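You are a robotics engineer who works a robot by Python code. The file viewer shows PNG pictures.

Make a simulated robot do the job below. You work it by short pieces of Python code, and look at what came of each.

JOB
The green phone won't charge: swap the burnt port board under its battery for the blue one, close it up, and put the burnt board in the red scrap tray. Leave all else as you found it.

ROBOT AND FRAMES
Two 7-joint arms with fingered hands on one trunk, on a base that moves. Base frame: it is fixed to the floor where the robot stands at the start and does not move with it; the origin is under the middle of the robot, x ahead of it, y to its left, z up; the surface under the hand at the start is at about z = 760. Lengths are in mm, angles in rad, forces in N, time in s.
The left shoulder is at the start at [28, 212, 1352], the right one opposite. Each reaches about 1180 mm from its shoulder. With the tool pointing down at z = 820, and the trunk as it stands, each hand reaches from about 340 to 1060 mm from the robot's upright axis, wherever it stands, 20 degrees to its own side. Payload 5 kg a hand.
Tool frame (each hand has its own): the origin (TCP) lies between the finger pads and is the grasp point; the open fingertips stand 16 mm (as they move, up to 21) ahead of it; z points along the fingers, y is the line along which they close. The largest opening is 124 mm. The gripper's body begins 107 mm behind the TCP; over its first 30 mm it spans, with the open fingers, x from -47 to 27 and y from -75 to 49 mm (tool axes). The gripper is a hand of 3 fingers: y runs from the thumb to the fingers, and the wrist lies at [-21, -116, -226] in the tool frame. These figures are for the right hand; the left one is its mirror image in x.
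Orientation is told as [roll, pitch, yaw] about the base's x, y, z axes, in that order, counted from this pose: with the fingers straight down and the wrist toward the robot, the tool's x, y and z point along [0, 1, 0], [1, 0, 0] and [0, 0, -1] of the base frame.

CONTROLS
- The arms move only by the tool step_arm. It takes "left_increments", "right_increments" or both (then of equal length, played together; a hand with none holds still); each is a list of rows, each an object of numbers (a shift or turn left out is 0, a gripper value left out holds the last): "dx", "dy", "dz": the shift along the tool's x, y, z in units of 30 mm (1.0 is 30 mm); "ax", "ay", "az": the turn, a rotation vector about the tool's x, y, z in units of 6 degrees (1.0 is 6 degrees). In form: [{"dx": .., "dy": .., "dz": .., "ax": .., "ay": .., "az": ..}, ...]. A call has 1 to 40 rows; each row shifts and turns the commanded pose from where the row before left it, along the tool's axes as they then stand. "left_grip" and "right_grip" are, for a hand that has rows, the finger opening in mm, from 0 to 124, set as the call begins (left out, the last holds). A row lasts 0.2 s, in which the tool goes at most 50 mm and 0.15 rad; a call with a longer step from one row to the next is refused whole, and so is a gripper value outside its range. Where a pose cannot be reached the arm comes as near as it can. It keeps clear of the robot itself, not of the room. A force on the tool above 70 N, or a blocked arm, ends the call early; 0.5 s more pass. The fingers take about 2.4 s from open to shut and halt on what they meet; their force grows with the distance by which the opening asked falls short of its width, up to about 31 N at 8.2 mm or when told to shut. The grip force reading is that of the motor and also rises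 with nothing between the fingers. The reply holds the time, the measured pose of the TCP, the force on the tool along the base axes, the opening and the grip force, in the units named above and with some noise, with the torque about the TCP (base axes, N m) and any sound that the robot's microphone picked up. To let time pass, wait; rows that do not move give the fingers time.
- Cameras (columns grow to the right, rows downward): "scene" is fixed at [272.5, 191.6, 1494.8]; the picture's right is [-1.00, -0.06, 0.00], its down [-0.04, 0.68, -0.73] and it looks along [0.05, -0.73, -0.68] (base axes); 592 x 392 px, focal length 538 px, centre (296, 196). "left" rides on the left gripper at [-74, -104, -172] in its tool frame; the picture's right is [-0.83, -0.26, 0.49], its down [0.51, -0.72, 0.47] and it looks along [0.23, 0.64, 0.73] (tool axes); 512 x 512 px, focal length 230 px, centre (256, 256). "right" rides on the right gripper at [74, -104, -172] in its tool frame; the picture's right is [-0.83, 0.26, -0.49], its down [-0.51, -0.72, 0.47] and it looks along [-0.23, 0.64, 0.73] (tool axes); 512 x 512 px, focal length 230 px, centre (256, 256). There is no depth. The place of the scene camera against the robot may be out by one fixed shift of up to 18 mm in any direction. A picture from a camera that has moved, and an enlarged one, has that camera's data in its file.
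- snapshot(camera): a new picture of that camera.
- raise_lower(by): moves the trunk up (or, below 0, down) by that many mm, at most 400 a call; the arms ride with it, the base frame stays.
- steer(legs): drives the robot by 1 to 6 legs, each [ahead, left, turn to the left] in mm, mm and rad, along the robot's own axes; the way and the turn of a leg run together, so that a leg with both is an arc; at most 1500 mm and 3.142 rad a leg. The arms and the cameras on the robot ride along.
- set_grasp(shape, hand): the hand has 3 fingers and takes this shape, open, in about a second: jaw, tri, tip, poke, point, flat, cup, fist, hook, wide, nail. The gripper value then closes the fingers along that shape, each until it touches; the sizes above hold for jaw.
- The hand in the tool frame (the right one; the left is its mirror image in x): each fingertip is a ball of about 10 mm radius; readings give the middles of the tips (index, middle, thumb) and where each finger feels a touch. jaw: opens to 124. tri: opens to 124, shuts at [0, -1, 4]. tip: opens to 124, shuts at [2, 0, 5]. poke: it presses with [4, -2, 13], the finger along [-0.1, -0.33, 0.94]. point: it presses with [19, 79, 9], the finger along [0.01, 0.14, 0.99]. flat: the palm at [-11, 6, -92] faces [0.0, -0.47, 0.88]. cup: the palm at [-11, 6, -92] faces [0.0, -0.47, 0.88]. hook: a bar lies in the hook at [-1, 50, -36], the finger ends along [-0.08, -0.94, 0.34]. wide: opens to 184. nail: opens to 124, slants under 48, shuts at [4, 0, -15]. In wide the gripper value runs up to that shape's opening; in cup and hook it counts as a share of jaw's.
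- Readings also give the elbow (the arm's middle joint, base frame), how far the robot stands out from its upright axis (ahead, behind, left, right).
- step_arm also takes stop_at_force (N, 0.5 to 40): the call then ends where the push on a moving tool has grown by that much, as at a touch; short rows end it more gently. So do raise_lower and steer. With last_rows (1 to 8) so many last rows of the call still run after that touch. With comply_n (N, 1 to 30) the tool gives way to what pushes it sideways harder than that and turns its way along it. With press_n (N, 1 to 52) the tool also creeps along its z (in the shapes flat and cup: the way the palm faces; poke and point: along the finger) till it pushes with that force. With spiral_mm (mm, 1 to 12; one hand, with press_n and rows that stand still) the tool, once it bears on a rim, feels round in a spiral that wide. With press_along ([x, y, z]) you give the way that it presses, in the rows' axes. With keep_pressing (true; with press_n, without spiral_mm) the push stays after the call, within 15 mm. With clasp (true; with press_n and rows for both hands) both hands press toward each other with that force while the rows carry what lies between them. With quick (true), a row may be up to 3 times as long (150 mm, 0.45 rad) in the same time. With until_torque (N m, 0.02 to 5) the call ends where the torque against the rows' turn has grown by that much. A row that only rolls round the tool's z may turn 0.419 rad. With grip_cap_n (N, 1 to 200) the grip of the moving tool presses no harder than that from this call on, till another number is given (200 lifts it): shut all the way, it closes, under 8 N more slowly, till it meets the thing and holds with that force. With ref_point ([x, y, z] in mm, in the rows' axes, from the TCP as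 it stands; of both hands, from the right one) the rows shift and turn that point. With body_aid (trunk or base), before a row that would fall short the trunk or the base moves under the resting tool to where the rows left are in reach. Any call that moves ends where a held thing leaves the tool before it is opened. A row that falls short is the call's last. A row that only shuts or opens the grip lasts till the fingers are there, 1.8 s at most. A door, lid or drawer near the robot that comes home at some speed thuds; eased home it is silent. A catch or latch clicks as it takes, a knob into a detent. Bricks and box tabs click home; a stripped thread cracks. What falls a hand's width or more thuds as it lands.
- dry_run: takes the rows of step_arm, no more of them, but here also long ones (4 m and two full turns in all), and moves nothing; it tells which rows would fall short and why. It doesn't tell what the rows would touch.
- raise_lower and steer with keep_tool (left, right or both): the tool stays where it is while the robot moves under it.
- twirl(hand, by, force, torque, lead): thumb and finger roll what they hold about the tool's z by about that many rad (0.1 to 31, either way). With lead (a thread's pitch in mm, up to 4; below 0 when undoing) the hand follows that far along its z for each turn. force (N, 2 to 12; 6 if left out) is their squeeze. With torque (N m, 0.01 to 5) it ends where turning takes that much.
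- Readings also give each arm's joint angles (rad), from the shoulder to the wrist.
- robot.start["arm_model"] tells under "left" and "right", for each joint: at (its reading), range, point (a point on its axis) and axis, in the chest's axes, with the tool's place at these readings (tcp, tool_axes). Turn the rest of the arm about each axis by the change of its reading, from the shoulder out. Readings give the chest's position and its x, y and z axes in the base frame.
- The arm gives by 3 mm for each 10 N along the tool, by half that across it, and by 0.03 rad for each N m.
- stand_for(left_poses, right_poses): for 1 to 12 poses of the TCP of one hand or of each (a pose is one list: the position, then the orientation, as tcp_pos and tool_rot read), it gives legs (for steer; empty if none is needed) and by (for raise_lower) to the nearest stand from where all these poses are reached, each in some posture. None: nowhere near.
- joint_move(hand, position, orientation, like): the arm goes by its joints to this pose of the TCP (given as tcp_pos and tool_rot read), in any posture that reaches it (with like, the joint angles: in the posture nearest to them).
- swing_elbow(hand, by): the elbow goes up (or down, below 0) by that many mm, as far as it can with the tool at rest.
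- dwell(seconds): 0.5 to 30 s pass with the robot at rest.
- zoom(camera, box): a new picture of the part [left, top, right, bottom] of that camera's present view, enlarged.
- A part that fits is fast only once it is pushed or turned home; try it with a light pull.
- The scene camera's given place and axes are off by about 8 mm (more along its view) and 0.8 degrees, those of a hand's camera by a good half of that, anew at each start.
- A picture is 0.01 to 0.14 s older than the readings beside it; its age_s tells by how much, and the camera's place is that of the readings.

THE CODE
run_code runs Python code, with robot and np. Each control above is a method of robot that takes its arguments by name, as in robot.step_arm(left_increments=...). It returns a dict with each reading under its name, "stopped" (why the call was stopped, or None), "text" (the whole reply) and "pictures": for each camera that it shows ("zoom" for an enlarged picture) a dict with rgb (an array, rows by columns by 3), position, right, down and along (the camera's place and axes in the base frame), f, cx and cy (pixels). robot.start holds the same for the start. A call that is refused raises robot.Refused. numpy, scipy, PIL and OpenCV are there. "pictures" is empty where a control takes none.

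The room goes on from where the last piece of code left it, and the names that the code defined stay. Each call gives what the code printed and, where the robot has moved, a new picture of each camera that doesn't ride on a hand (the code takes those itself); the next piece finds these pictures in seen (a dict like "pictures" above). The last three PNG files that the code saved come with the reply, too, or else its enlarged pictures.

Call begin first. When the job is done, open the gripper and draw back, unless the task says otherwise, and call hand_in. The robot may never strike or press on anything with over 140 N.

Request:
begin()

```text
The code runs in /workdir/runs/start0.
time: 0.0
left_tcp_pos: [597.1, -71.7, 890.2]
left_tool_rot: [-0.001, 0.0, 0.001]
left_ft_force: [-0.7, 0.3, -0.3]
left_ft_torque: [0.02, -0.04, 0.03]
left_finger_gap: 123.6
left_grasp_force: 0.0
left_shape: jaw
left_fingertips: [[-9.4, 70.8, 4.2], [15.8, 71.4, 4.8], [-0.8, -71.5, 1.5]]
left_joint angles: [0.845, 0.325, -1.03, 1.957, 0.134, -1.658, 1.068]
left_elbow: [307.7, 335.3, 982.0]
right_tcp_pos: [450.8, -466.9, 939.9]
right_tool_rot: [0.001, -0.001, 0.0]
right_ft_force: [0.6, 0.3, 0.4]
right_ft_torque: [0.03, 0.0, -0.01]
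right_finger_gap: 123.7
right_grasp_force: 0.1
right_shape: jaw
right_fingertips: [[8.1, 71.0, 4.1], [-15.8, 71.6, 5.2], [-0.3, -72.7, 2.3]]
right_joint angles: [-0.082, 0.581, 0.487, 2.272, 0.731, -1.44, 0.058]
right_elbow: [-65.1, -490.8, 969.6]
trunk travel left (down, up): [-535.0, 29.0]
robot x, y, heading: [0.9, -1.6, -0.0]
stands out: [692.0, 260.0, 419.0, 578.0]
chest position: [8.7, 0.0, 1356.2]
chest axes: [[0.9728, 0.0, -0.2318], [0.0, 1.0, 0.0], [0.2318, 0.0, 0.9728]]
at 0 s; pictures: scene
```

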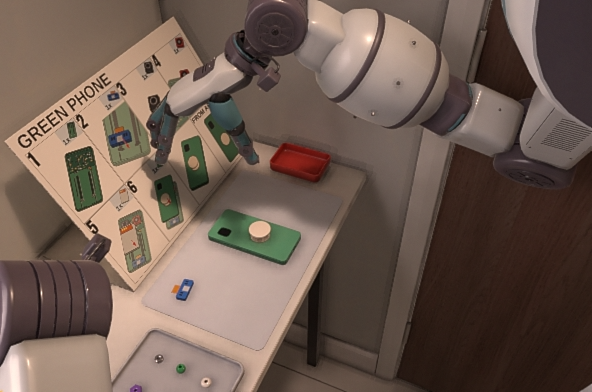

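```python
from PIL import Image
import json
print(robot.start.keys())
print({k:v for k,v in robot.start.items() if k not in('pictures','text')})
def save(p,name):
    Image.fromarray(np.asarray(p['rgb']).astype('uint8')).save(name)
r=robot.zoom(camera='scene',box=[0,10,260,300]); save(r['pictures']['zoom'],'a.png'); print({k:v for k,v in r['pictures']['zoom'].items() if k!='rgb'}, r['pictures']['zoom']['rgb'].shape)
r=robot.snapshot(camera='left'); save(r['pictures']['left'],'b.png')
r=robot.snapshot(camera='right'); save(r['pictures']['right'],'c.png')
```

```text
dict_keys(['stopped', 'text', 'time', 'left_tcp_pos', 'left_tool_rot', 'left_ft_force', 'left_ft_torque', 'left_finger_gap', 'left_grasp_force', 'left_shape', 'left_fingertips', 'left_joint angles', 'left_elbow', 'right_tcp_pos', 'right_tool_rot', 'right_ft_force', 'right_ft_torque', 'right_finger_gap', 'right_grasp_force', 'right_shape', 'right_fingertips', 'right_joint angles', 'right_elbow', 'trunk travel left (down, up)', 'robot x, y, heading', 'stands out', 'chest position', 'chest axes', 'pictures', 'arm_model'])
{'stopped': None, 'time': 0.0, 'left_tcp_pos': [597.1, -71.7, 890.2], 'left_tool_rot': [-0.001, 0.0, 0.001], 'left_ft_force': [-0.7, 0.3, -0.3], 'left_ft_torque': [0.02, -0.04, 0.03], 'left_finger_gap': 123.6, 'left_grasp_force': 0.0, 'left_shape': 'jaw', 'left_fingertips': [[-9.4, 70.8, 4.2], [15.8, 71.4, 4.8], [-0.8, -71.5, 1.5]], 'left_joint angles': [0.845, 0.325, -1.03, 1.957, 0.134, -1.658, 1.068], 'left_elbow': [307.7, 335.3, 982.0], 'right_tcp_pos': [450.8, -466.9, 939.9], 'right_tool_rot': [0.001, -0.001, 0.0], 'right_ft_force': [0.6, 0.3, 0.4], 'right_ft_torque': [0.03, 0.0, -0.01], 'right_finger_gap': 123.7, 'right_grasp_force': 0.1, 'right_shape': 'jaw', 'right_fingertips': [[8.1, 71.0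, 4.1], [-15.8, 71.6, 5.2], [-0.3, -72.7, 2.3]], 'right_joint angles': [-0.082, 0.581, 0.487, 2.272, 0.731, -1.44, 0.058], 'right_elbow': [-65.1, -490.8, 969.6], 'trunk travel left (down, up)': [-535.0, 29.0], 'robot x, y, heading': [0.9, -1.6, -0.0], 'stands out': [692.0, 260.0, 419.0, 578.0], 'chest position': [8.7, 0.0, 1356.2], 'chest axes': [[0.9728, 0.0, -0.2318], [0.0, 1.0, 0.0], [0.2318, 0.0, 0.9728]], 'arm_model': {'left': {'at': [0.84404, 0.32463, -1.03027, 1.95651, 0.13439, -1.65736, 1.06797], 'range': [[-1.15192, 2.96706], [-0.40143, 2.56563], [-2.56563, 2.56563], [0.03491, 2.51327], [-2.86234, 2.86234], [-2.00713, 2.00713], [-3.00197, 3.00197]], 'point': [[20.0, 127.9, 0.0], [20.0, 211.7, 0.0], [121.6, 257.5, -90.4], [378.4, 335.2, -294.0], [443.3, 211.4, -252.2], [515.3, -50.7, -124.6], [557.6, -50.7, -159.7]], 'axis': [[0.0, -1.0, 0.0], [0.6645, 0.0, 0.7473], [-0.7083, -0.319, 0.6297], [-0.447, -0.4877, -0.7499], [-0.2398, 0.8729, -0.4248], [-0.5585, -0.482, -0.6751], [-0.7704, -0.0003, 0.6376]], 'slides': [False, False, False, False, False, False, False], 'tcp': [680.1, -72.0, -317.2], 'tool_axes': [[-0.0003, 1.0, 0.0001], [0.9728, 0.0003, 0.2315], [0.2315, 0.0002, -0.9728]]}, 'right': {'at': [-0.08151, 0.58172, 0.48747, 2.27312, 0.73164, -1.4392, 0.0569], 'range': [[-1.15192, 2.96706], [-0.40143, 2.56563], [-2.56563, 2.56563], [0.03491, 2.51327], [-2.86234, 2.86234], [-2.00713, 2.00713], [-3.00197, 3.00197]], 'point': [[20.0, -128.0, 0.0], [20.0, -211.7, 0.0], [10.2, -290.6, -119.5], [19.8, -488.7, -391.7], [142.3, -504.9, -314.4], [362.2, -487.9, -110.5], [404.5, -487.9, -145.6]], 'axis': [[0.0, -1.0, 0.0], [-0.9967, 0.0, 0.0814], [-0.068, -0.5495, -0.8327], [-0.4273, -0.7382, 0.522], [0.7321, 0.0563, 0.6789], [0.0365, -0.9984, 0.0434], [0.7704, 0.0004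, -0.6376]], 'slides': [False, False, False, False, False, False, False], 'tcp': [527.0, -466.5, -303.1], 'tool_axes': [[-0.0003, 1.0, 0.0003], [0.9728, 0.0002, 0.2315], [0.2315, 0.0004, -0.9728]]}}}
{'position': array([ 272.5,  191.6, 1494.8]), 'right': array([-0.998 , -0.0628,  0.    ]), 'down': array([-0.0429,  0.6814, -0.7307]), 'along': array([ 0.0459, -0.7292, -0.6827]), 'f': 727.9, 'cx': 400.1, 'cy': 251.4, 'age_s': 0.108} (392, 592, 3)
at 0 s; pictures: a.png, b.png, c.png
```

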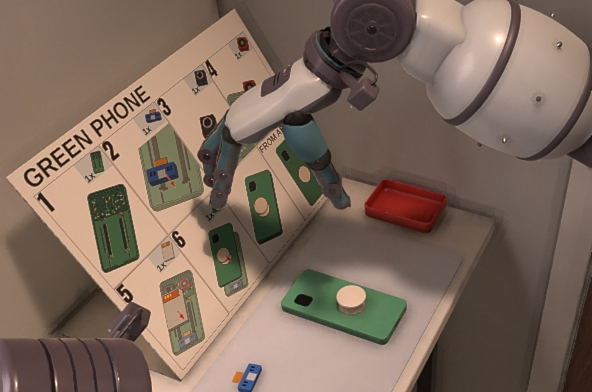

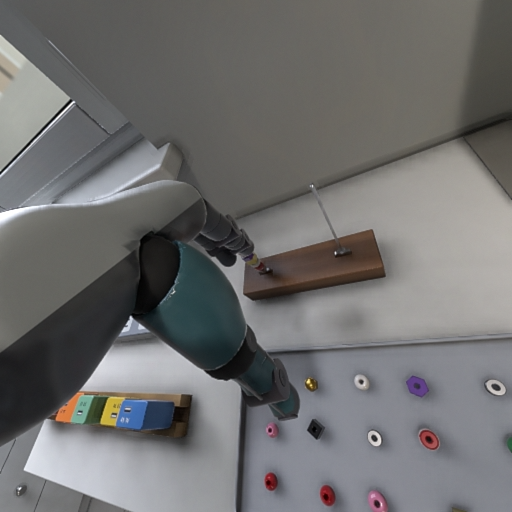

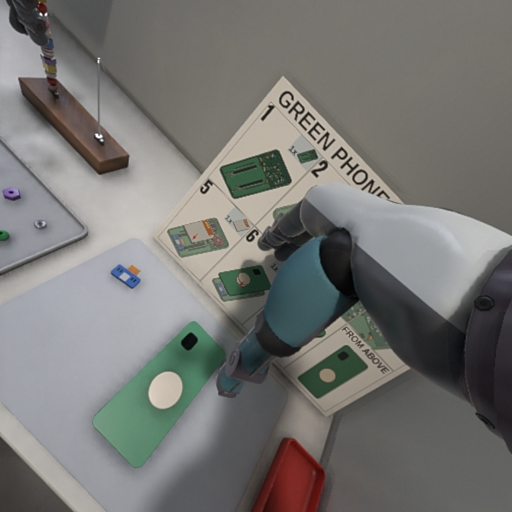

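```python
from scipy.spatial.transform import Rotation as Rot
import cv2
R0=np.array([[0,1,0],[1,0,0],[0,0,-1.]]).T
def rpy2R(r): return Rot.from_euler('xyz',r).as_matrix()@R0
def R2rpy(R): return Rot.from_matrix(R@R0.T).as_euler('xyz')
def ray(p,u,v):
    d=np.array(p['along'])+np.array(p['right'])*(u-p['cx'])/p['f']+np.array(p['down'])*(v-p['cy'])/p['f']
    return np.array(p['position'],float),d/np.linalg.norm(d)
def onz(p,u,v,z):
    o,d=ray(p,u,v); return o+d*(z-o[2])/d[2]
def proj(p,X):
    X=np.asarray(X,float)-np.array(p['position'])
    z=X@np.array(p['along'])
    return np.stack([p['cx']+p['f']*(X@np.array(p['right']))/z,p['cy']+p['f']*(X@np.array(p['down']))/z],-1)
def tri(obs):
    A=np.zeros((3,3));b=np.zeros(3)
    for p,u,v in obs:
        o,d=ray(p,u,v);M=np.eye(3)-np.outer(d,d);A+=M;b+=M@o
    X=np.linalg.solve(A,b)
    return X,[np.round(proj(p,X)-[u,v],1) for p,u,v in obs]
PICS={}
def zoom(cam,box,name=None,up=1):
    p=robot.zoom(camera=cam,box=[int(b) for b in box])['pictures']['zoom']
    if name:
        PICS[name]=p
        im=Image.fromarray(np.asarray(p['rgb']).astype('uint8'))
        if up!=1: im=im.resize((int(im.width*up),int(im.height*up)),Image.LANCZOS)
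        im.save(name+'.png')
    return p
def snap(cam,name=None,up=1):
    p=robot.snapshot(camera=cam)['pictures'][cam]
    if name:
        PICS[name]=p
        im=Image.fromarray(np.asarray(p['rgb']).astype('uint8'))
        if up!=1: im=im.resize((int(im.width*up),int(im.height*up)),Image.LANCZOS)
        im.save(name+'.png')
    return p
zoom('scene',[0,90,170,220],'z1',1.5)
zoom('scene',[80,160,240,290],'z2',1.5)
zoom('scene',[160,130,370,310],'z3',1.5)
S0=robot.start['pictures']['scene']
for n,uv in dict(phone=(255,237),blue=(185,289),tray=(300,162),posterL=(136,290)).items(): print(n,onz(S0,*uv,765))
```

```text
phone [ 389.74785971 -473.16537632  765.        ]
blue [ 492.82848946 -348.44748136  765.        ]
tray [ 319.72918891 -694.26171861  765.        ]
posterL [ 574.18253578 -341.25633547  765.        ]
at 0 s; pictures: z1.png, z2.png, z3.png
```

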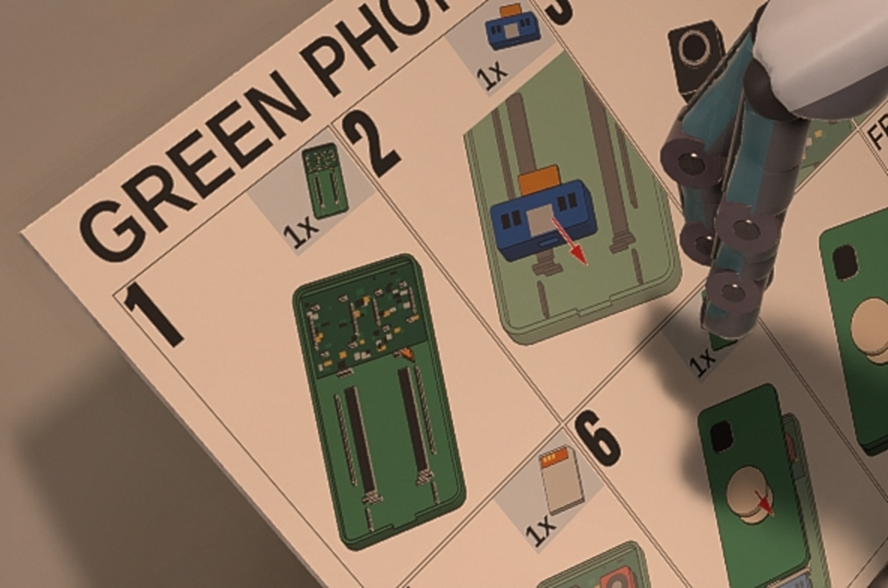

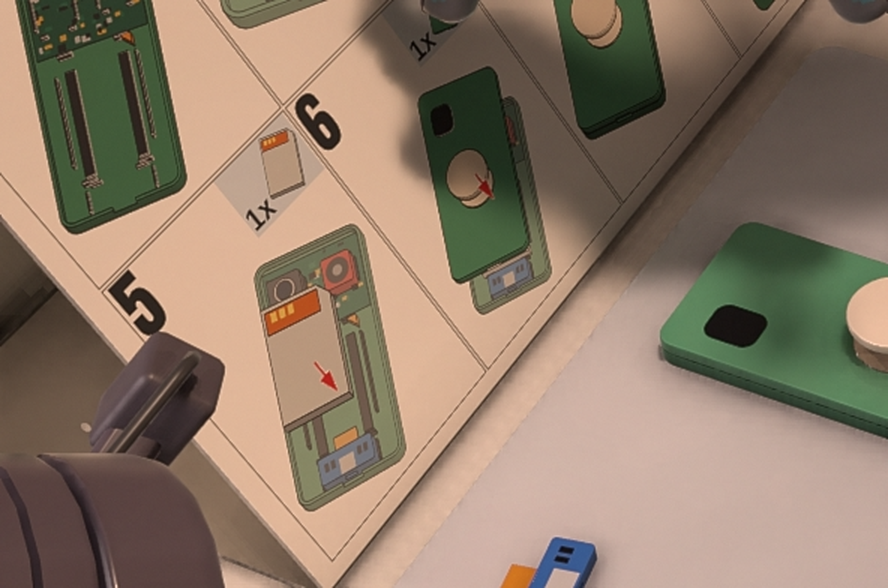

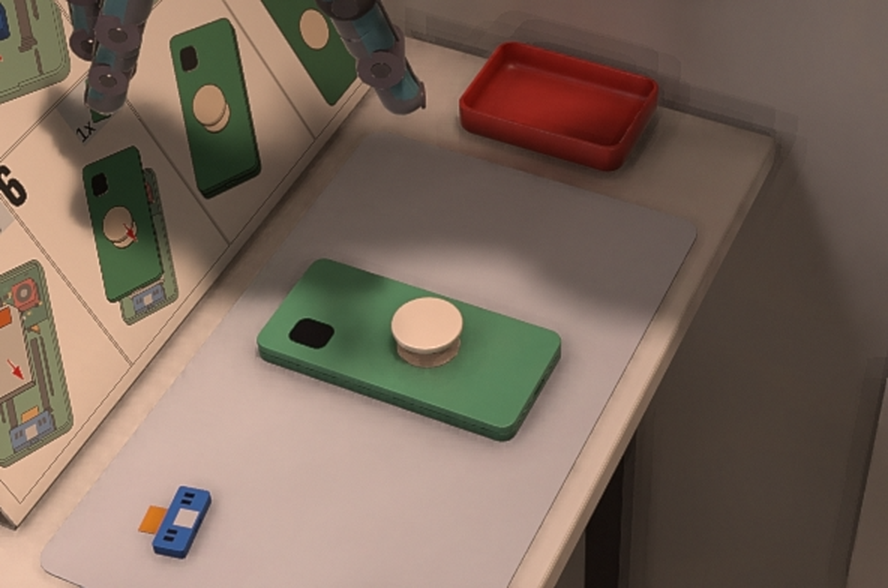

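```python
ST=dict(robot.start)
def upd(r):
    for k,v in r.items():
        if k not in('pictures',): ST[k]=v
    return r
def pose(h): return np.array(ST[h+'_tcp_pos'],float),rpy2R(ST[h+'_tool_rot'])
def brief(r,h='right'):
    print('t',r.get('time'),'stop',r.get('stopped'),'|',h,'pos',r.get(h+'_tcp_pos'),'rot',r.get(h+'_tool_rot'),'F',r.get(h+'_ft_force'),'T',r.get(h+'_ft_torque'),'gap',r.get(h+'_finger_gap'),'gf',r.get(h+'_grasp_force'))
    for l in r['text'].split('\n'):
        k=l.split(':')[0]
        if not any(k.startswith(s) for s in ('time','left_tcp','left_tool','left_ft_force','left_ft_torque','left_finger_gap','left_grasp','left_shape','left_fingertips','left_joint','left_elbow','right_tcp','right_tool','right_ft_force','right_ft_torque','right_finger_gap','right_grasp','right_shape','right_fingertips','right_joint','right_elbow','trunk travel','robot x','stands out','chest')) and l.strip(): print('   >',l)
def mkrows(p0,Ra,p1,Rb,step=25,astep=0.1,n=None):
    rv=Rot.from_matrix(Ra.T@Rb).as_rotvec()
    d=np.asarray(p1,float)-p0
    if n is None: n=max(1,int(np.ceil(np.linalg.norm(d)/step)),int(np.ceil(np.linalg.norm(rv)/astep)))
    rows=[];R=Ra.copy()
    dR=Rot.from_rotvec(rv/n).as_matrix()
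    for i in range(n):
        s=R.T@(d/n)/30; a=rv/n/np.deg2rad(6)
        rows.append(dict(dx=float(s[0]),dy=float(s[1]),dz=float(s[2]),ax=float(a[0]),ay=float(a[1]),az=float(a[2])))
        R=R@dR
    return rows
def go(h,pos=None,rpy=None,grip=None,step=25,astep=0.1,hold=0,dry=False,quiet=False,R=None,**kw):
    p0,Ra=pose(h)
    p1=p0 if pos is None else np.array(pos,float)
    Rb=R if R is not None else (Ra if rpy is None else rpy2R(rpy))
    rows=mkrows(p0,Ra,p1,Rb,step,astep)+[dict(dx=0)]*hold
    a={h+'_increments':rows}
    if dry:
        r=robot.dry_run(**a); print(r['text']); return r
    if grip is not None: a[h+'_grip']=grip
    r=upd(robot.step_arm(**a,**kw))
    if not quiet: brief(r,h)
    return r
def rel(h,d,grip=None,step=25,hold=0,quiet=False,**kw):
    p0,Ra=pose(h)
    return go(h,p0+np.array(d,float),grip=grip,step=step,hold=hold,quiet=quiet,**kw)
r=go('right',[380,-440,1010],[0,0,0])
print(r['text'])
snap('right','r1',1.5)
```

```text
t 1.5 stop None | right pos [386.9, -433.3, 1009.6] rot [0.001, -0.001, 0.0] F [-0.1, 0.1, -0.7] T [0.0, -0.03, 0.01] gap 123.8 gf 0.0
   > right joints allow a turn about the tool's z of: [0.0, -3.84]
   > the right forearm leant on something, up to 63 N
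   > hardest press of base, trunk or arm so far: 63 N
time: 1.5
left_tcp_pos: [600.5, -67.7, 887.3]
left_tool_rot: [-0.004, 0.005, 0.001]
left_ft_force: [0.5, 0.6, -0.3]
left_ft_torque: [0.01, 0.04, -0.03]
left_finger_gap: 123.6
left_grasp_force: 0.0
left_shape: jaw
left_fingertips: [[-9.4, 70.8, 4.2], [15.8, 71.4, 4.8], [-0.8, -71.5, 1.5]]
left_joint angles: [0.843, 0.325, -1.03, 1.957, 0.134, -1.656, 1.068]
left_elbow: [307.8, 338.1, 981.4]
right_tcp_pos: [386.9, -433.3, 1009.6]
right_tool_rot: [0.001, -0.001, 0.0]
right_ft_force: [-0.1, 0.1, -0.7]
right_ft_torque: [0.0, -0.03, 0.01]
right_finger_gap: 123.8
right_grasp_force: 0.0
right_shape: jaw
right_fingertips: [[8.1, 71.0, 4.1], [-15.8, 71.6, 5.2], [-0.3, -72.7, 2.3]]
right_joint angles: [-0.173, 0.574, 0.651, 2.496, 0.836, -1.58, 0.131]
right_elbow: [-98.3, -488.2, 985.7]
right joints allow a turn about the tool's z of: [0.0, -3.84]
the right forearm leant on something, up to 63 N
trunk travel left (down, up): [-535.0, 29.0]
robot x, y, heading: [-2.6, -2.1, 0.0]
stands out: [696.0, 260.0, 423.0, 579.0]
chest position: [15.6, 4.9, 1357.1]
chest axes: [[0.9718, 0.0004, -0.236], [-0.0013, 1.0, -0.0039], [0.236, 0.0041, 0.9717]]
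hardest press of base, trunk or arm so far: 63 N
at 2 s; hardest press of base, trunk or arm so far: 63 N; pictures: scene, r1.png
```

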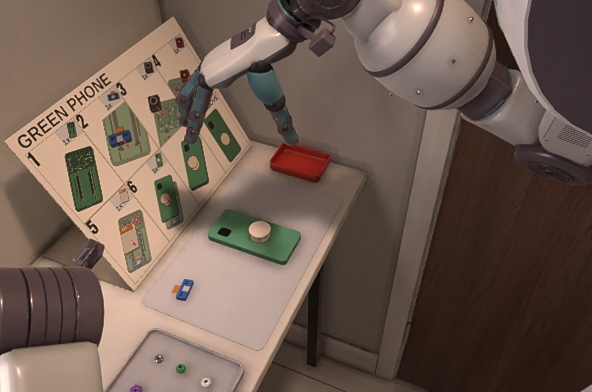

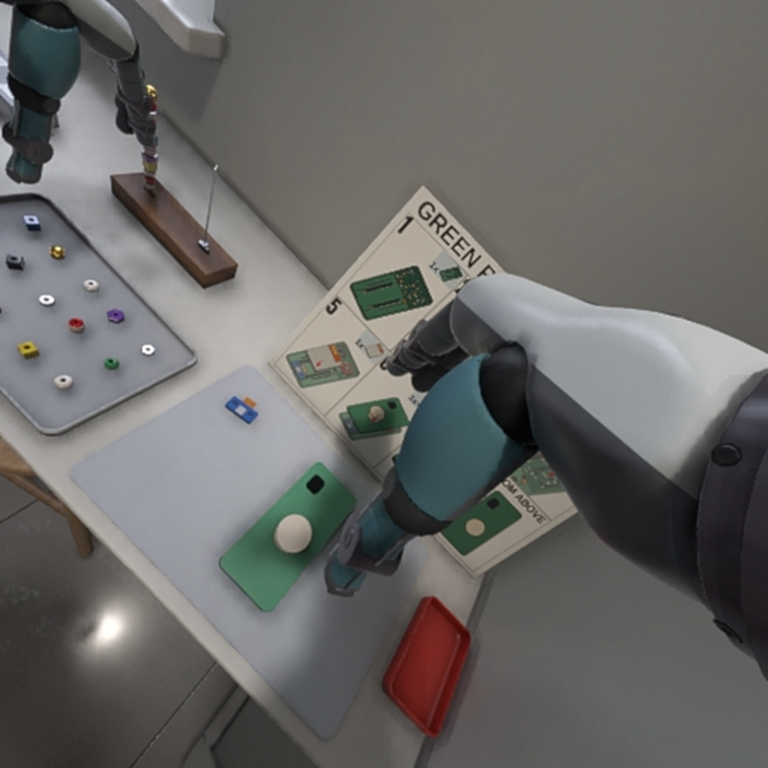

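```python
r=upd(robot.swing_elbow(hand='right',by=-45)); brief(r); print(r['right_elbow'],r['chest position'],r['robot x, y, heading'],r['stands out'],r['right_joint angles'])
```

```text
t 2.6 stop None | right pos [378.2, -440.0, 1008.3] rot [0.003, -0.002, 0.0] F [-0.5, -0.9, 0.2] T [0.02, -0.03, -0.03] gap 123.8 gf 0.0
   > the right forearm leant on something, up to 68 N
   > hardest press of base, trunk or arm so far: 67 N
[-63.9, -434.0, 937.1] [8.5, -2.4, 1355.7] [1.5, 2.4, 0.002] [692.0, 260.0, 418.0, 537.0] [-0.047, 0.442, 0.672, 2.496, 0.785, -1.721, 0.002]
at 3 s; hardest press of base, trunk or arm so far: 67 N; pictures: scene
```

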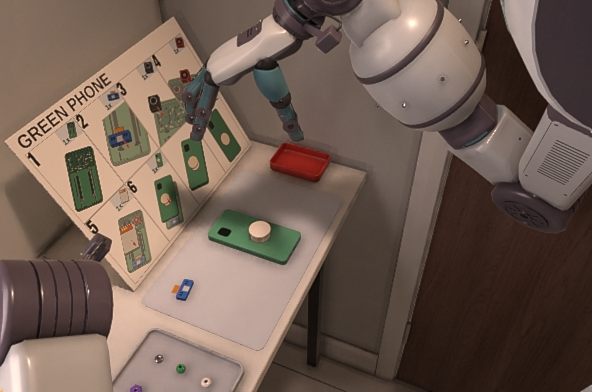

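```python
r=upd(robot.dwell(seconds=0.5)); brief(r)
zoom('scene',[120,20,220,140],'z1',2)
zoom('scene',[90,85,190,170],'z2',2)
zoom('scene',[150,90,260,200],'z3',2)
```

```text
t 3.1 stop None | right pos [380.1, -439.0, 1008.8] rot [0.001, -0.001, 0.0] F [0.7, 0.7, 0.4] T [0.0, -0.01, -0.02] gap 123.8 gf 0.0
   > left_mean force: [0.25, 0.29, -0.07]
   > right_mean force: [0.37, -0.14, 0.0]
   > hardest press of base, trunk or arm so far: 67 N
at 3 s; hardest press of base, trunk or arm so far: 67 N; pictures: scene, z1.png, z2.png, z3.png
```

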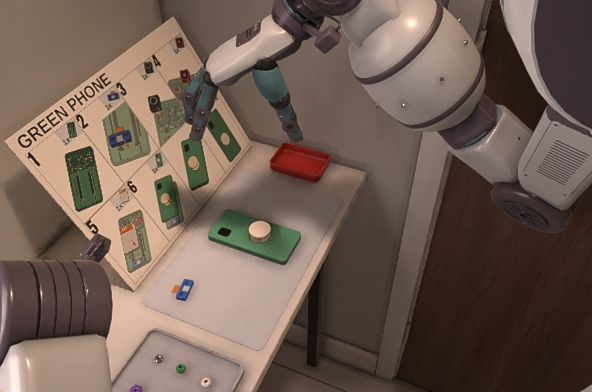

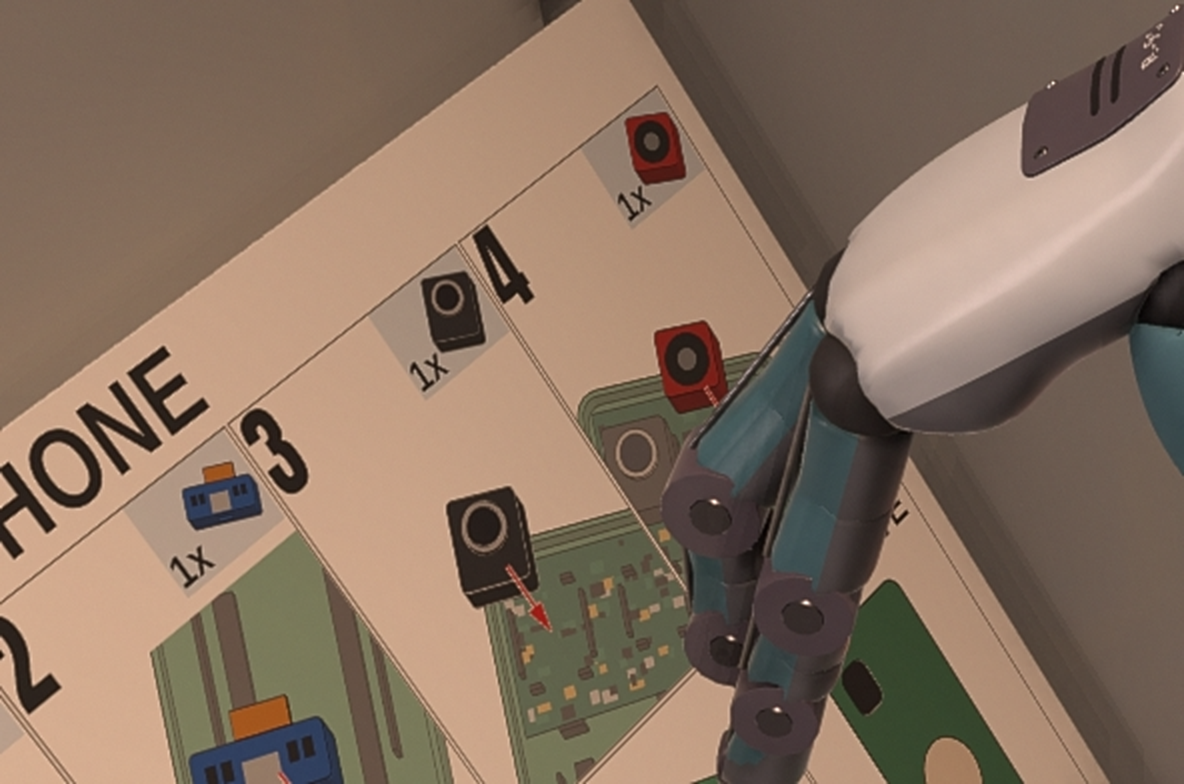

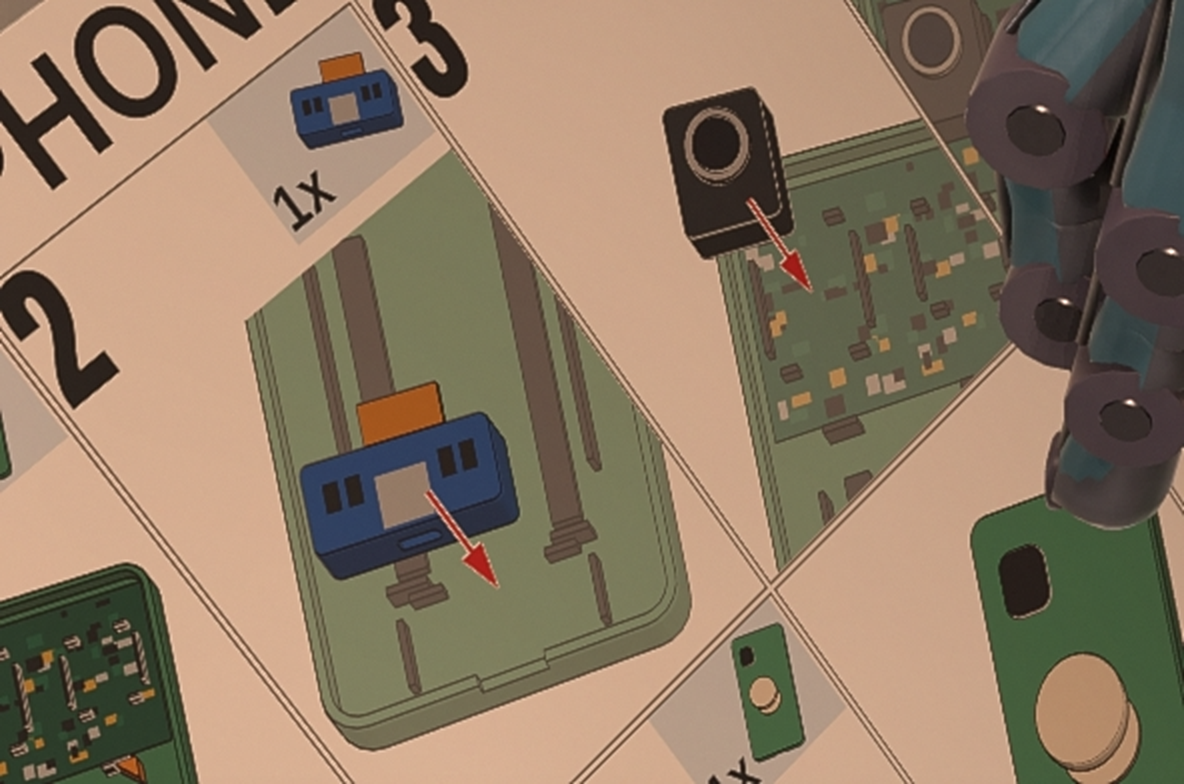

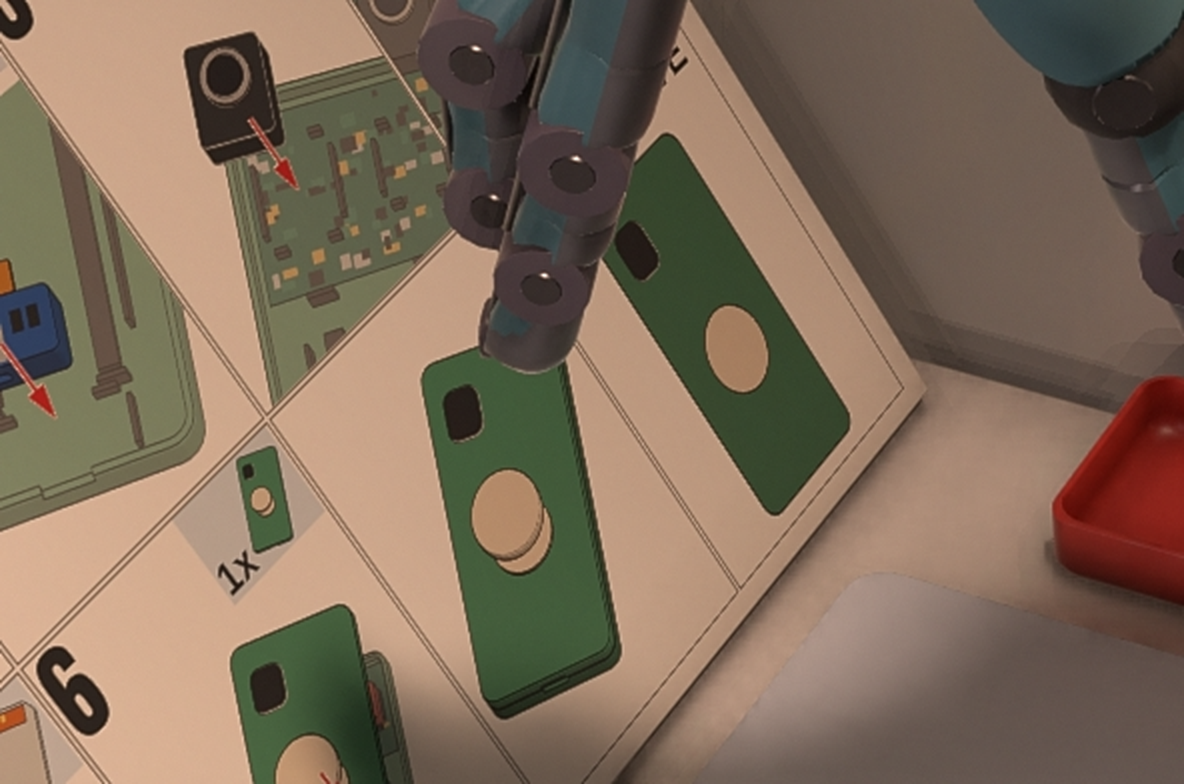

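```python
U=np.array([0.95,-0.312,0]);V=np.array([0.312,0.95,0])
def elb(): 
    for h in('left','right'):
        e=np.array(ST[h+'_elbow']); print(h,'elbow',e,'u,v',round(e@U),round(e@V),'q',ST[h+'_joint angles'])
r=go('left',[560,-72,990],[0,0,0]); elb()
snap('left','l1',1.5)
go('left',[340,-450,790],[0,0,-1.88],dry=True)
go('right',[340,-450,790],[0,0,1.26],dry=True)
go('right',[390,-470,790],[0,0,-0.3],dry=True)
p=snap('right','r1',1.5)
```

```text
t 4.5 stop None | left pos [557.7, -71.5, 990.0] rot [0.0, -0.002, 0.0] F [0.2, 0.1, -0.2] T [0.01, 0.01, 0.04] gap 123.6 gf 0.0
   > left joints allow a turn about the tool's z of: [4.538, -0.175]
   > hardest press of base, trunk or arm so far: 67 N
left elbow [333.2 316.2 999.4] u,v 218 404 q [0.901, 0.291, -0.977, 2.133, 0.188, -1.895, 1.058]
right elbow [ -63.8 -437.4  934. ] u,v 76 -435 q [-0.049, 0.44, 0.67, 2.492, 0.782, -1.721, 0.0]
every row is in reach
left fingertips at the last pose, as now bent (base frame): [[311.0, -516.0, 787.0], [335.0, -524.0, 786.0], [363.0, -383.0, 789.0]]
every row is in reach
right fingertips at the last pose, as now bent (base frame): [[353.0, -381.0, 787.0], [377.0, -388.0, 786.0], [318.0, -520.0, 789.0]]
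every row is in reach
right fingertips at the last pose, as now bent (base frame): [[460.0, -484.0, 787.0], [454.0, -508.0, 786.0], [321.0, -450.0, 789.0]]
at 5 s; hardest press of base, trunk or arm so far: 67 N; pictures: scene, l1.png, r1.png
```

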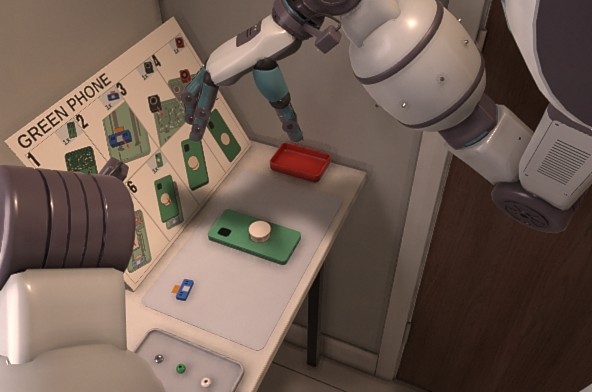

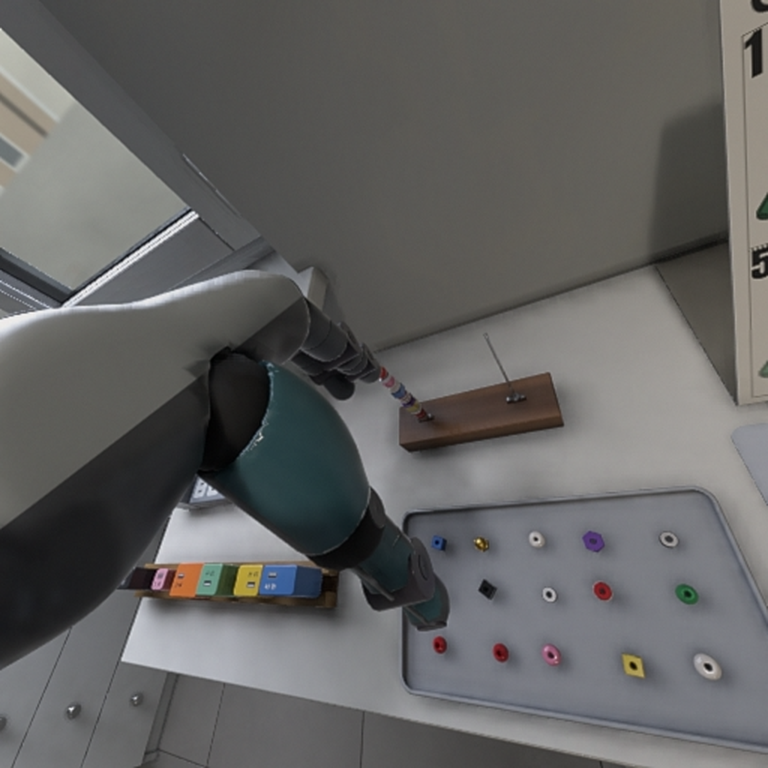

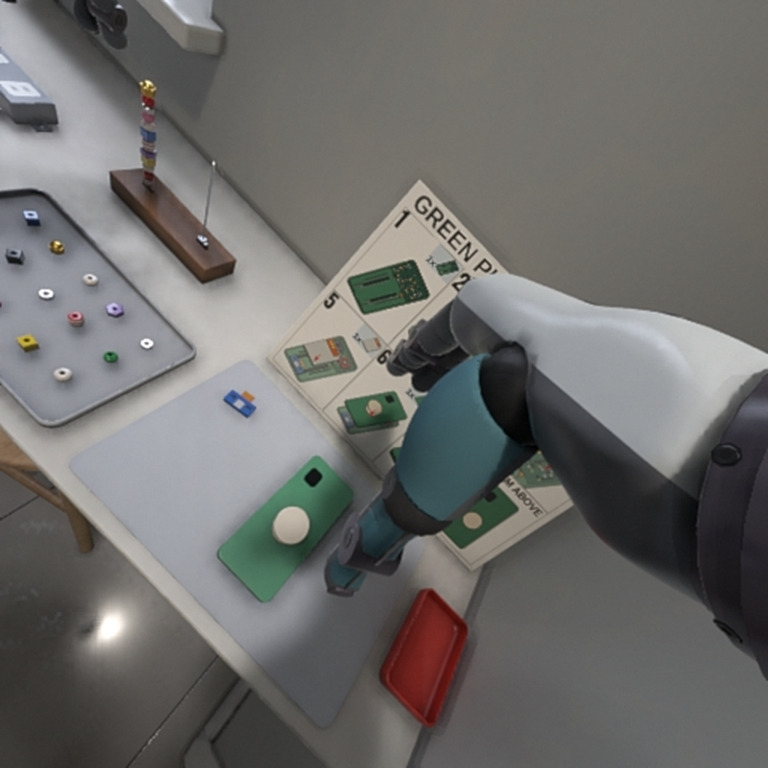

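```python
from scipy.optimize import least_squares
AM=robot.start['arm_model']
def fk(h,q,cp=None,cR=None):
    m=AM[h]
    if cp is None: cp=np.array(ST['chest position']); cR=np.array(ST['chest axes']).T
    R=np.eye(3);t=np.zeros(3);pts=[]
    for i in range(7):
        P=np.array(m['point'][i]);a=np.array(m['axis'][i]);a=a/np.linalg.norm(a)
        pts.append(cp+cR@(R@P+t))
        Ri=Rot.from_rotvec(a*(q[i]-m['at'][i])).as_matrix()
        t=R@(P-Ri@P)+t;R=R@Ri
    return cp+cR@(R@np.array(m['tcp'])+t),cR@R@np.array(m['tool_axes']).T,np.array(pts)
for h in('left','right'):
    p,R,pts=fk(h,ST[h+'_joint angles']);print(p,R2rpy(R),pts[3],ST[h+'_tcp_pos'],ST[h+'_elbow'])
def family(h,pos,rpy,base=(0,0,0),dz=0,n=14):
    Rb=Rot.from_euler('z',base[2]).as_matrix()
    cp=Rb@np.array(robot.start['chest position'])+[base[0],base[1],dz];cR=Rb@np.array(robot.start['chest axes']).T
    Rt=rpy2R(rpy);lo,hi=np.array(AM[h]['range']).T
    out=[];q=np.array(ST[h+'_joint angles'])
    for q3 in np.linspace(-1.8,1.8,n):
        def res(x):
            qq=np.insert(x,2,q3);p,R,_=fk(h,qq,cp,cR)
            return np.r_[(p-pos)/200,Rot.from_matrix(R.T@Rt).as_rotvec()]
        best=None
        for x0 in (np.delete(q,2),np.array([0.5,0.5,1.7,0,-1.2,0])):
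            s=least_squares(res,np.clip(x0,np.delete(lo,2)+.03,np.delete(hi,2)-.03),bounds=(np.delete(lo,2)+.02,np.delete(hi,2)-.02),max_nfev=40)
            if s.cost<1e-7: best=s;break
        if best is not None:
            qq=np.insert(best.x,2,q3);e=fk(h,qq,cp,cR)[2][3]
            out.append((qq,e))
    return out
def show(f):
    for q,e in f: print('  q',np.round(q,2),'elbow u,v,z',round(e@U),round(e@V),round(e[2]))
for h,yaw,base in (('right',1.26,(0,0,0)),('right',1.26,(20,200,0)),('right',-0.3,(0,0,0)),('left',-1.88,(0,0,0))):
    print(h,yaw,base);show(family(h,np.array([335,-452,785.]),[0,0,yaw],base))
```

```text
[557.54518868 -71.84603257 989.28242161] [-0.00178335 -0.001477    0.00188985] [332.45959483 320.43941394 997.70172063] [557.7, -71.5, 990.0] [333.2, 316.2, 999.4]
[ 379.80307835 -440.10116791 1008.98702804] [ 2.10865963e-05  1.87531532e-03 -6.59474588e-04] [ -63.24006848 -435.83441473  937.64350397] [380.1, -438.7, 1008.7] [-63.8, -437.4, 934.0]
right 1.26 (0, 0, 0)
  q [ 1.18  1.6  -1.8   1.96  2.2  -0.5  -1.59] elbow u,v,z 254 -644 1332
  q [ 0.89  1.6  -1.52  1.96  2.21 -0.49 -1.6 ] elbow u,v,z 257 -643 1335
  q [ 0.61  1.6  -1.25  1.96  2.22 -0.48 -1.61] elbow u,v,z 260 -642 1337
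  q [ 0.33  1.6  -0.97  1.96  2.24 -0.47 -1.62] elbow u,v,z 263 -641 1340
  q [ 0.04  1.61 -0.69  1.96  2.27 -0.46 -1.64] elbow u,v,z 268 -639 1344
  q [-0.26  1.64 -0.42  1.96  2.34 -0.44 -1.7 ] elbow u,v,z 278 -635 1353
  q [-0.26  0.66  0.42  1.96  1.38 -1.47 -1.34] elbow u,v,z 47 -527 1011
right 1.26 (20, 200, 0)
  q [ 1.16  1.65 -1.8   1.55  2.6  -0.83 -2.11] elbow u,v,z 193 -454 1346
  q [ 0.85  1.65 -1.52  1.55  2.64 -0.82 -2.14] elbow u,v,z 200 -451 1353
  q [ 0.55  1.65 -1.25  1.55  2.69 -0.81 -2.17] elbow u,v,z 208 -449 1359
  q [ 0.24  1.66 -0.97  1.55  2.75 -0.79 -2.21] elbow u,v,z 218 -445 1367
  q [-0.66  1.22  0.42  1.55  2.07 -1.1  -1.8 ] elbow u,v,z 98 -458 1231
  q [-0.09  0.64  0.69  1.55  1.35 -1.8  -1.7 ] elbow u,v,z 57 -315 993
right -0.3 (0, 0, 0)
  q [ 0.97  1.59 -1.8   2.28 -0.15 -0.87  1.92] elbow u,v,z 253 -644 1327
  q [ 0.69  1.59 -1.52  2.28 -0.15 -0.87  1.93] elbow u,v,z 255 -643 1329
  q [ 0.41  1.59 -1.25  2.28 -0.15 -0.87  1.94] elbow u,v,z 257 -643 1330
  q [ 0.13  1.59 -0.97  2.28 -0.16 -0.88  1.95] elbow u,v,z 260 -642 1332
  q [-0.15  1.6  -0.69  2.28 -0.16 -0.88  1.96] elbow u,v,z 264 -640 1334
  q [-0.44  1.62 -0.42  2.28 -0.17 -0.88  1.99] elbow u,v,z 272 -637 1339
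  q [-0.44  0.36  0.42  2.28  0.37 -1.07  0.28] elbow u,v,z -88 -444 986
  q [-0.15 -0.11  0.69  2.28  0.37 -1.29 -0.32] elbow u,v,z -62 -212 898
  q [ 0.13 -0.36  0.97  2.28  0.3  -1.43 -0.71] elbow u,v,z 24 -65 894
left -1.88 (0, 0, 0)
  q [ 1.26 -0.2  -1.8   1.4   1.21 -0.76 -0.24] elbow u,v,z 373 210 1107
  q [ 1.01 -0.17 -1.52  1.4   1.   -1.   -0.4 ] elbow u,v,z 307 199 1019
  q [ 0.75 -0.22 -1.25  1.4   0.78 -1.22 -0.6 ] elbow u,v,z 227 151 957
  q [ 0.49 -0.35 -0.97  1.4   0.51 -1.4  -0.84] elbow u,v,z 145 71 931
at 5 s; hardest press of base, trunk or arm so far: 67 N; pictures: none, as the robot has not moved
```

```python
p=PICS['r1']
def uv(X): return np.round([X@U,X@V,X[2]],0)
for n,(a,b,z) in dict(stoolfoot=(86,550,0),stoolseat=(35,468,450),edge1=(0,432,760),edge2=(335,762,760),matA=(70,465,762),matB=(247,358,762),matC=(322,728,762),ph1=(217,552,773),ph2=(316,454,773),ph3=(355,491,773),ph4=(264,602,773),knob=(290,525,790),blue=(240,403,768),tray=(425,657,770),posterTL=(419,180,1000),posterBL=(268,358,760),posterBR=(470,569,760),rodtop=(148,85,890),legfoot=(200,740,0)).items():
    X=onz(p,a/1.5,b/1.5,z);print(n,np.round(X),uv(X))
S1=seen['scene']
print(tri([(p,419/1.5,180/1.5),(S1,5,141)]))
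print(tri([(p,290/1.5,525/1.5),(S1,259.5,229.5)]))
print(tri([(p,240/1.5,403/1.5),(S1,185,289)]))
for n,(a,b,z) in dict(wallfloor1=(330,370,0),wallfloor2=(375,385,0),tablecorner=(366,172,760),leg=(312,364,0)).items():
    X=onz(S1,a,b,z);print(n,np.round(X),uv(X))
for base in ((0,0,-0.6),(0,0,-0.8),(-50,0,-0.7)):
    print('BASE',base)
    print('L phone');show(family('left',np.array([335,-452,785.]),[0,0,-1.88],base,n=9))
    print('L tray');show(family('left',np.array([320,-694,800.]),[0,0,-1.5],base,n=9))
```

```text
stoolfoot [ 334. -160.    0.] [368. -48.   0.]
stoolseat [ 385. -103.  450.] [398.  23. 450.]
edge1 [ 354. -172.  760.] [390. -53. 760.]
edge2 [ 217. -579.  760.] [ 387. -483.  760.]
matA [ 352. -235.  762.] [ 408. -113.  762.]
matB [ 554. -302.  762.] [ 620. -114.  762.]
matC [ 236. -556.  762.] [ 398. -455.  762.]
ph1 [ 332. -392.  773.] [ 437. -269.  773.]
ph2 [ 472. -441.  773.] [ 586. -272.  773.]
ph3 [ 452. -507.  773.] [ 587. -341.  773.]
ph4 [ 308. -455.  773.] [ 435. -336.  773.]
knob [ 378. -444.  790.] [ 497. -304.  790.]
blue [ 487. -329.  768.] [ 565. -160.  768.]
tray [ 316. -653.  770.] [ 504. -521.  770.]
posterTL [ 766. -373. 1000.] [ 844. -115. 1000.]
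posterBL [ 573. -324.  760.] [ 645. -129.  760.]
posterBR [ 432. -712.  760.] [ 633. -542.  760.]
rodtop [754. -24. 890.] [724. 212. 890.]
legfoot [  83. -615.    0.] [ 271. -558.    0.]
(array([ 710.7559704 , -376.49322817, 1030.4601222 ]), [array([ 5.6, -3.7]), array([3.1, 7.3])])
(array([ 372.30519609, -438.40074747,  821.54719718]), [array([ 1.1, -1.7]), array([1.5, 0.5])])
(array([ 482.41591685, -330.90864863,  785.68804144]), [array([ 1.7, -1.7]), array([2.2, 1.3])])
wallfloor1 [ 222. -643.    0.] [ 412. -542.    0.]
wallfloor2 [  89. -603.    0.] [ 272. -545.    0.]
tablecorner [ 180. -676.  760.] [ 382. -586.  760.]
leg [ 277. -659.    0.] [ 469. -540.    0.]
BASE (0, 0, -0.6)
L phone
  q [ 1.38  0.36 -1.8   1.71  0.92 -0.65  0.3 ] elbow u,v,z 523 208 1154
  q [ 1.02  0.36 -1.35  1.71  0.85 -0.93 -0.02] elbow u,v,z 442 232 1032
  q [ 0.68  0.2  -0.9   1.71  0.69 -1.21 -0.34] elbow u,v,z 319 197 932
  q [ 0.39 -0.16 -0.45  1.71  0.39 -1.47 -0.78] elbow u,v,z 162 77 893
L tray
  q [ 1.43 -0.15 -1.8   1.08  0.92 -0.69  0.64] elbow u,v,z 471 -27 1172
  q [ 1.15 -0.15 -1.35  1.08  0.65 -0.9   0.35] elbow u,v,z 418 -11 1073
  q [ 0.89 -0.27 -0.9   1.08  0.34 -1.04  0.03] elbow u,v,z 326 -36 1006
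BASE (0, 0, -0.8)
L phone
  q [ 1.38  0.56 -1.8   1.81  0.79 -0.64  0.48] elbow u,v,z 567 195 1170
  q [ 1.03  0.56 -1.35  1.81  0.8  -0.87  0.15] elbow u,v,z 500 231 1060
  q [ 0.69  0.42 -0.9   1.81  0.71 -1.12 -0.16] elbow u,v,z 393 222 958
  q [ 0.41  0.08 -0.45  1.81  0.5  -1.39 -0.56] elbow u,v,z 235 139 886
L tray
  q [ 1.46  0.08 -1.8   1.23  0.83 -0.71  0.83] elbow u,v,z 523 -31 1183
  q [ 1.18  0.08 -1.35  1.23  0.63 -0.92  0.51] elbow u,v,z 474 -5 1078
  q [ 0.92 -0.05 -0.9   1.23  0.38 -1.07  0.19] elbow u,v,z 382 -17 996
  q [ 0.72 -0.29 -0.45  1.23  0.08 -1.15 -0.19] elbow u,v,z 263 -73 965
BASE (-50, 0, -0.7)
L phone
  q [ 1.41  0.49 -1.8   1.7   0.99 -0.59  0.24] elbow u,v,z 503 202 1175
  q [ 1.07  0.49 -1.35  1.7   0.94 -0.85 -0.03] elbow u,v,z 437 229 1064
  q [ 0.75  0.35 -0.9   1.7   0.8  -1.12 -0.3 ] elbow u,v,z 336 207 963
  q [ 0.49  0.03 -0.45  1.7   0.55 -1.4  -0.66] elbow u,v,z 197 113 896
L tray
  q [ 1.46 -0.01 -1.8   1.1   0.97 -0.65  0.62] elbow u,v,z 459 -32 1184
  q [ 1.2  -0.01 -1.35  1.1   0.73 -0.86  0.35] elbow u,v,z 414 -13 1088
  q [ 0.96 -0.12 -0.9   1.1   0.45 -1.02  0.06] elbow u,v,z 333 -32 1015
  q [ 0.79 -0.34 -0.45  1.1   0.14 -1.11 -0.27] elbow u,v,z 235 -89 989
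at 5 s; hardest press of base, trunk or arm so far: 67 N; pictures: none, as the robot has not moved
```

```python
def P(u,v,z): return U*u+V*v+np.array([0,0,z])
r=go('left',P(480,80,1000),[0,0,-0.9]); elb()
r=go('left',P(400,50,1000),[0,0.0,-1.88]); elb()
snap('left','l2',1.5)
```

```text
t 7.0 stop None | left pos [483.6, -74.3, 1000.3] rot [-0.003, -0.003, -0.904] F [-0.3, 0.4, 0.0] T [-0.01, -0.01, 0.02] gap 123.6 gf 0.0
   > left joints allow a turn about the tool's z of: [3.84, -0.873]
   > hardest press of base, trunk or arm so far: 67 N
left elbow [ 327.3  416.5 1033.2] u,v 181 498 q [0.942, 0.504, -0.979, 2.265, 0.719, -1.471, 0.424]
right elbow [ -63.8 -437.4  934. ] u,v 76 -435 q [-0.047, 0.44, 0.67, 2.494, 0.784, -1.721, 0.002]
t 9.6 stop None | left pos [393.0, -78.2, 1000.4] rot [-0.005, 0.002, -1.874] F [-0.1, 0.4, 0.0] T [-0.02, 0.01, 0.0] gap 123.6 gf 0.1
   > left joints allow a turn about the tool's z of: [3.142, -1.571]
   > hardest press of base, trunk or arm so far: 67 N
left elbow [ 351.   427.7 1071.1] u,v 200 516 q [1.045, 0.536, -1.065, 2.215, 1.346, -1.391, -0.435]
right elbow [ -63.8 -437.4  934. ] u,v 76 -435 q [-0.047, 0.44, 0.67, 2.494, 0.784, -1.721, 0.002]
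at 10 s; hardest press of base, trunk or arm so far: 67 N; pictures: scene, l2.png
```

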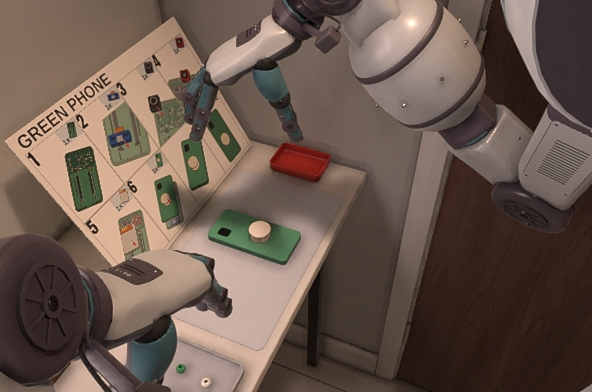

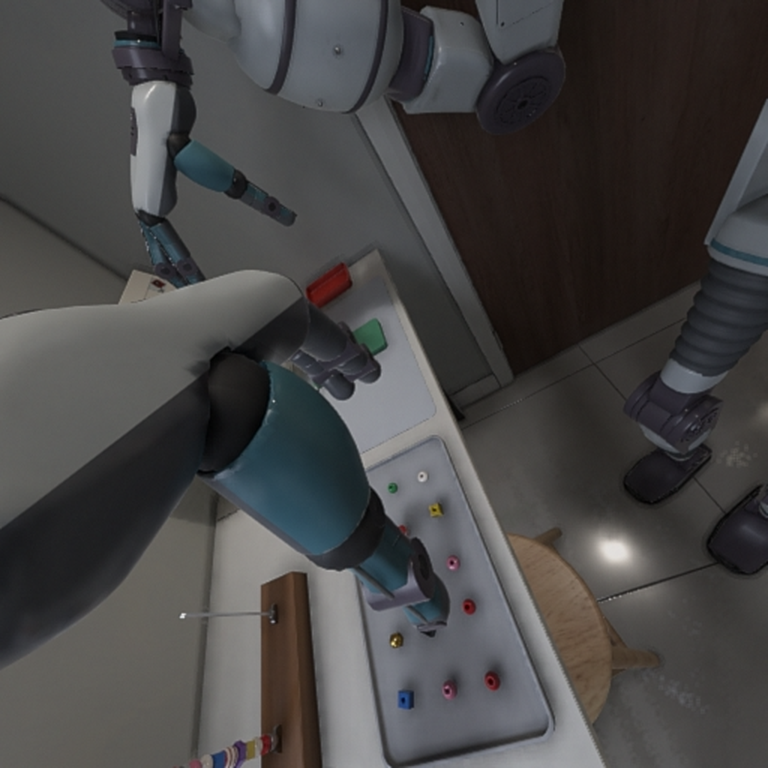

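```python
p=PICS['l2']
for n,(a,b,z) in dict(stoolf1=(660,660,0),stoolf2=(560,531,0),seat=(612,650,450),seat2=(560,560,450),doorA=(515,375,0),doorB=(700,281,0),base=(462,410,0),toeR=(635,497,20),toeL=(730,568,20),corner=(377,249,760),edge=(604,767,760)).items():
    X=onz(p,a/1.5,b/1.5,z);print(n,np.round(X),uv(X))
zoom('left',[240,0,420,180],'z1',1.5)
```

```text
stoolf1 [365. 163.   0.] [295. 269.   0.]
stoolf2 [ 315. -148.    0.] [345. -42.   0.]
seat [401.  79. 450.] [357. 200. 450.]
seat2 [365. -43. 450.] [360.  73. 450.]
doorA [  15. -606.    0.] [ 204. -571.    0.]
doorB [-588. -387.    0.] [-438. -551.    0.]
base [ 246. -656.    0.] [ 438. -546.    0.]
toeR [109. -84.  20.] [130. -46.  20.]
toeL [106. 130.  20.] [ 60. 157.  20.]
corner [ 178. -644.  760.] [ 370. -557.  760.]
edge [445. 108. 760.] [389. 241. 760.]
at 10 s; hardest press of base, trunk or arm so far: 67 N; pictures: z1.png
```

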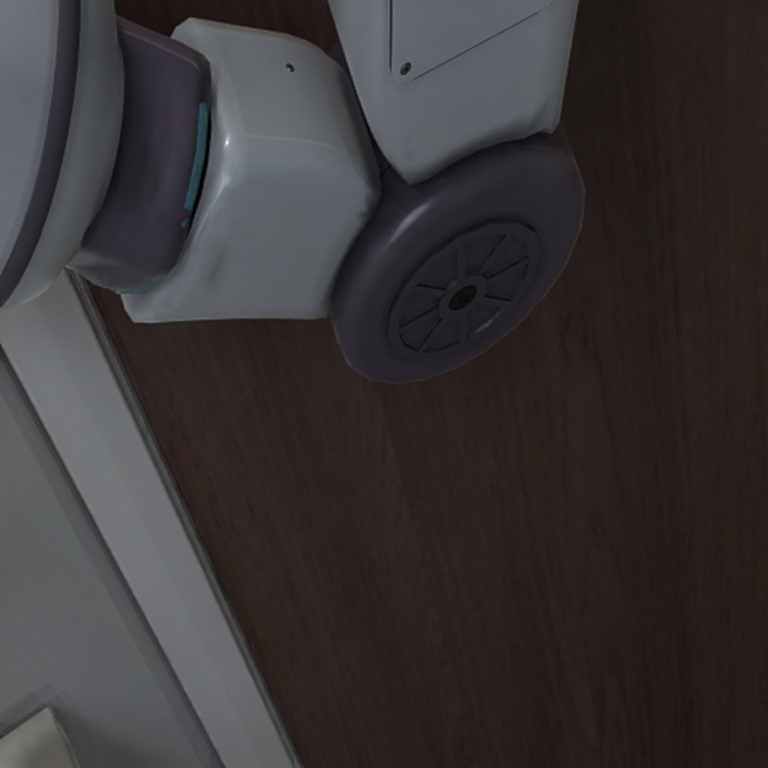

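```python
r=upd(robot.steer(legs=[[0,10,-0.15]],keep_tool='both')); brief(r); brief(r,'left'); elb(); print(r['robot x, y, heading'],r['stands out'],r['chest position'])
```

```text
t 11.5 stop None | right pos [380.4, -440.1, 1009.3] rot [-0.005, 0.003, 0.001] F [0.4, -0.5, -0.5] T [0.0, 0.01, 0.02] gap 123.8 gf 0.0
   > hardest press of base, trunk or arm so far: 67 N
t 11.5 stop None | left pos [394.9, -76.6, 1000.8] rot [-0.005, -0.001, -1.871] F [0.1, 0.2, -0.1] T [0.01, 0.02, 0.0] gap 123.6 gf 0.0
   > hardest press of base, trunk or arm so far: 67 N
left elbow [ 385.4  440.3 1077.2] u,v 229 539 q [0.995, 0.663, -1.005, 2.279, 1.319, -1.344, -0.365]
right elbow [ -61.1 -439.5  940.2] u,v 79 -437 q [0.096, 0.499, 0.445, 2.429, 0.752, -1.723, 0.009]
[2.6, 11.5, -0.147] [541.0, 260.0, 573.0, 543.0] [9.8, 8.2, 1357.6]
at 12 s; hardest press of base, trunk or arm so far: 67 N; pictures: scene
```

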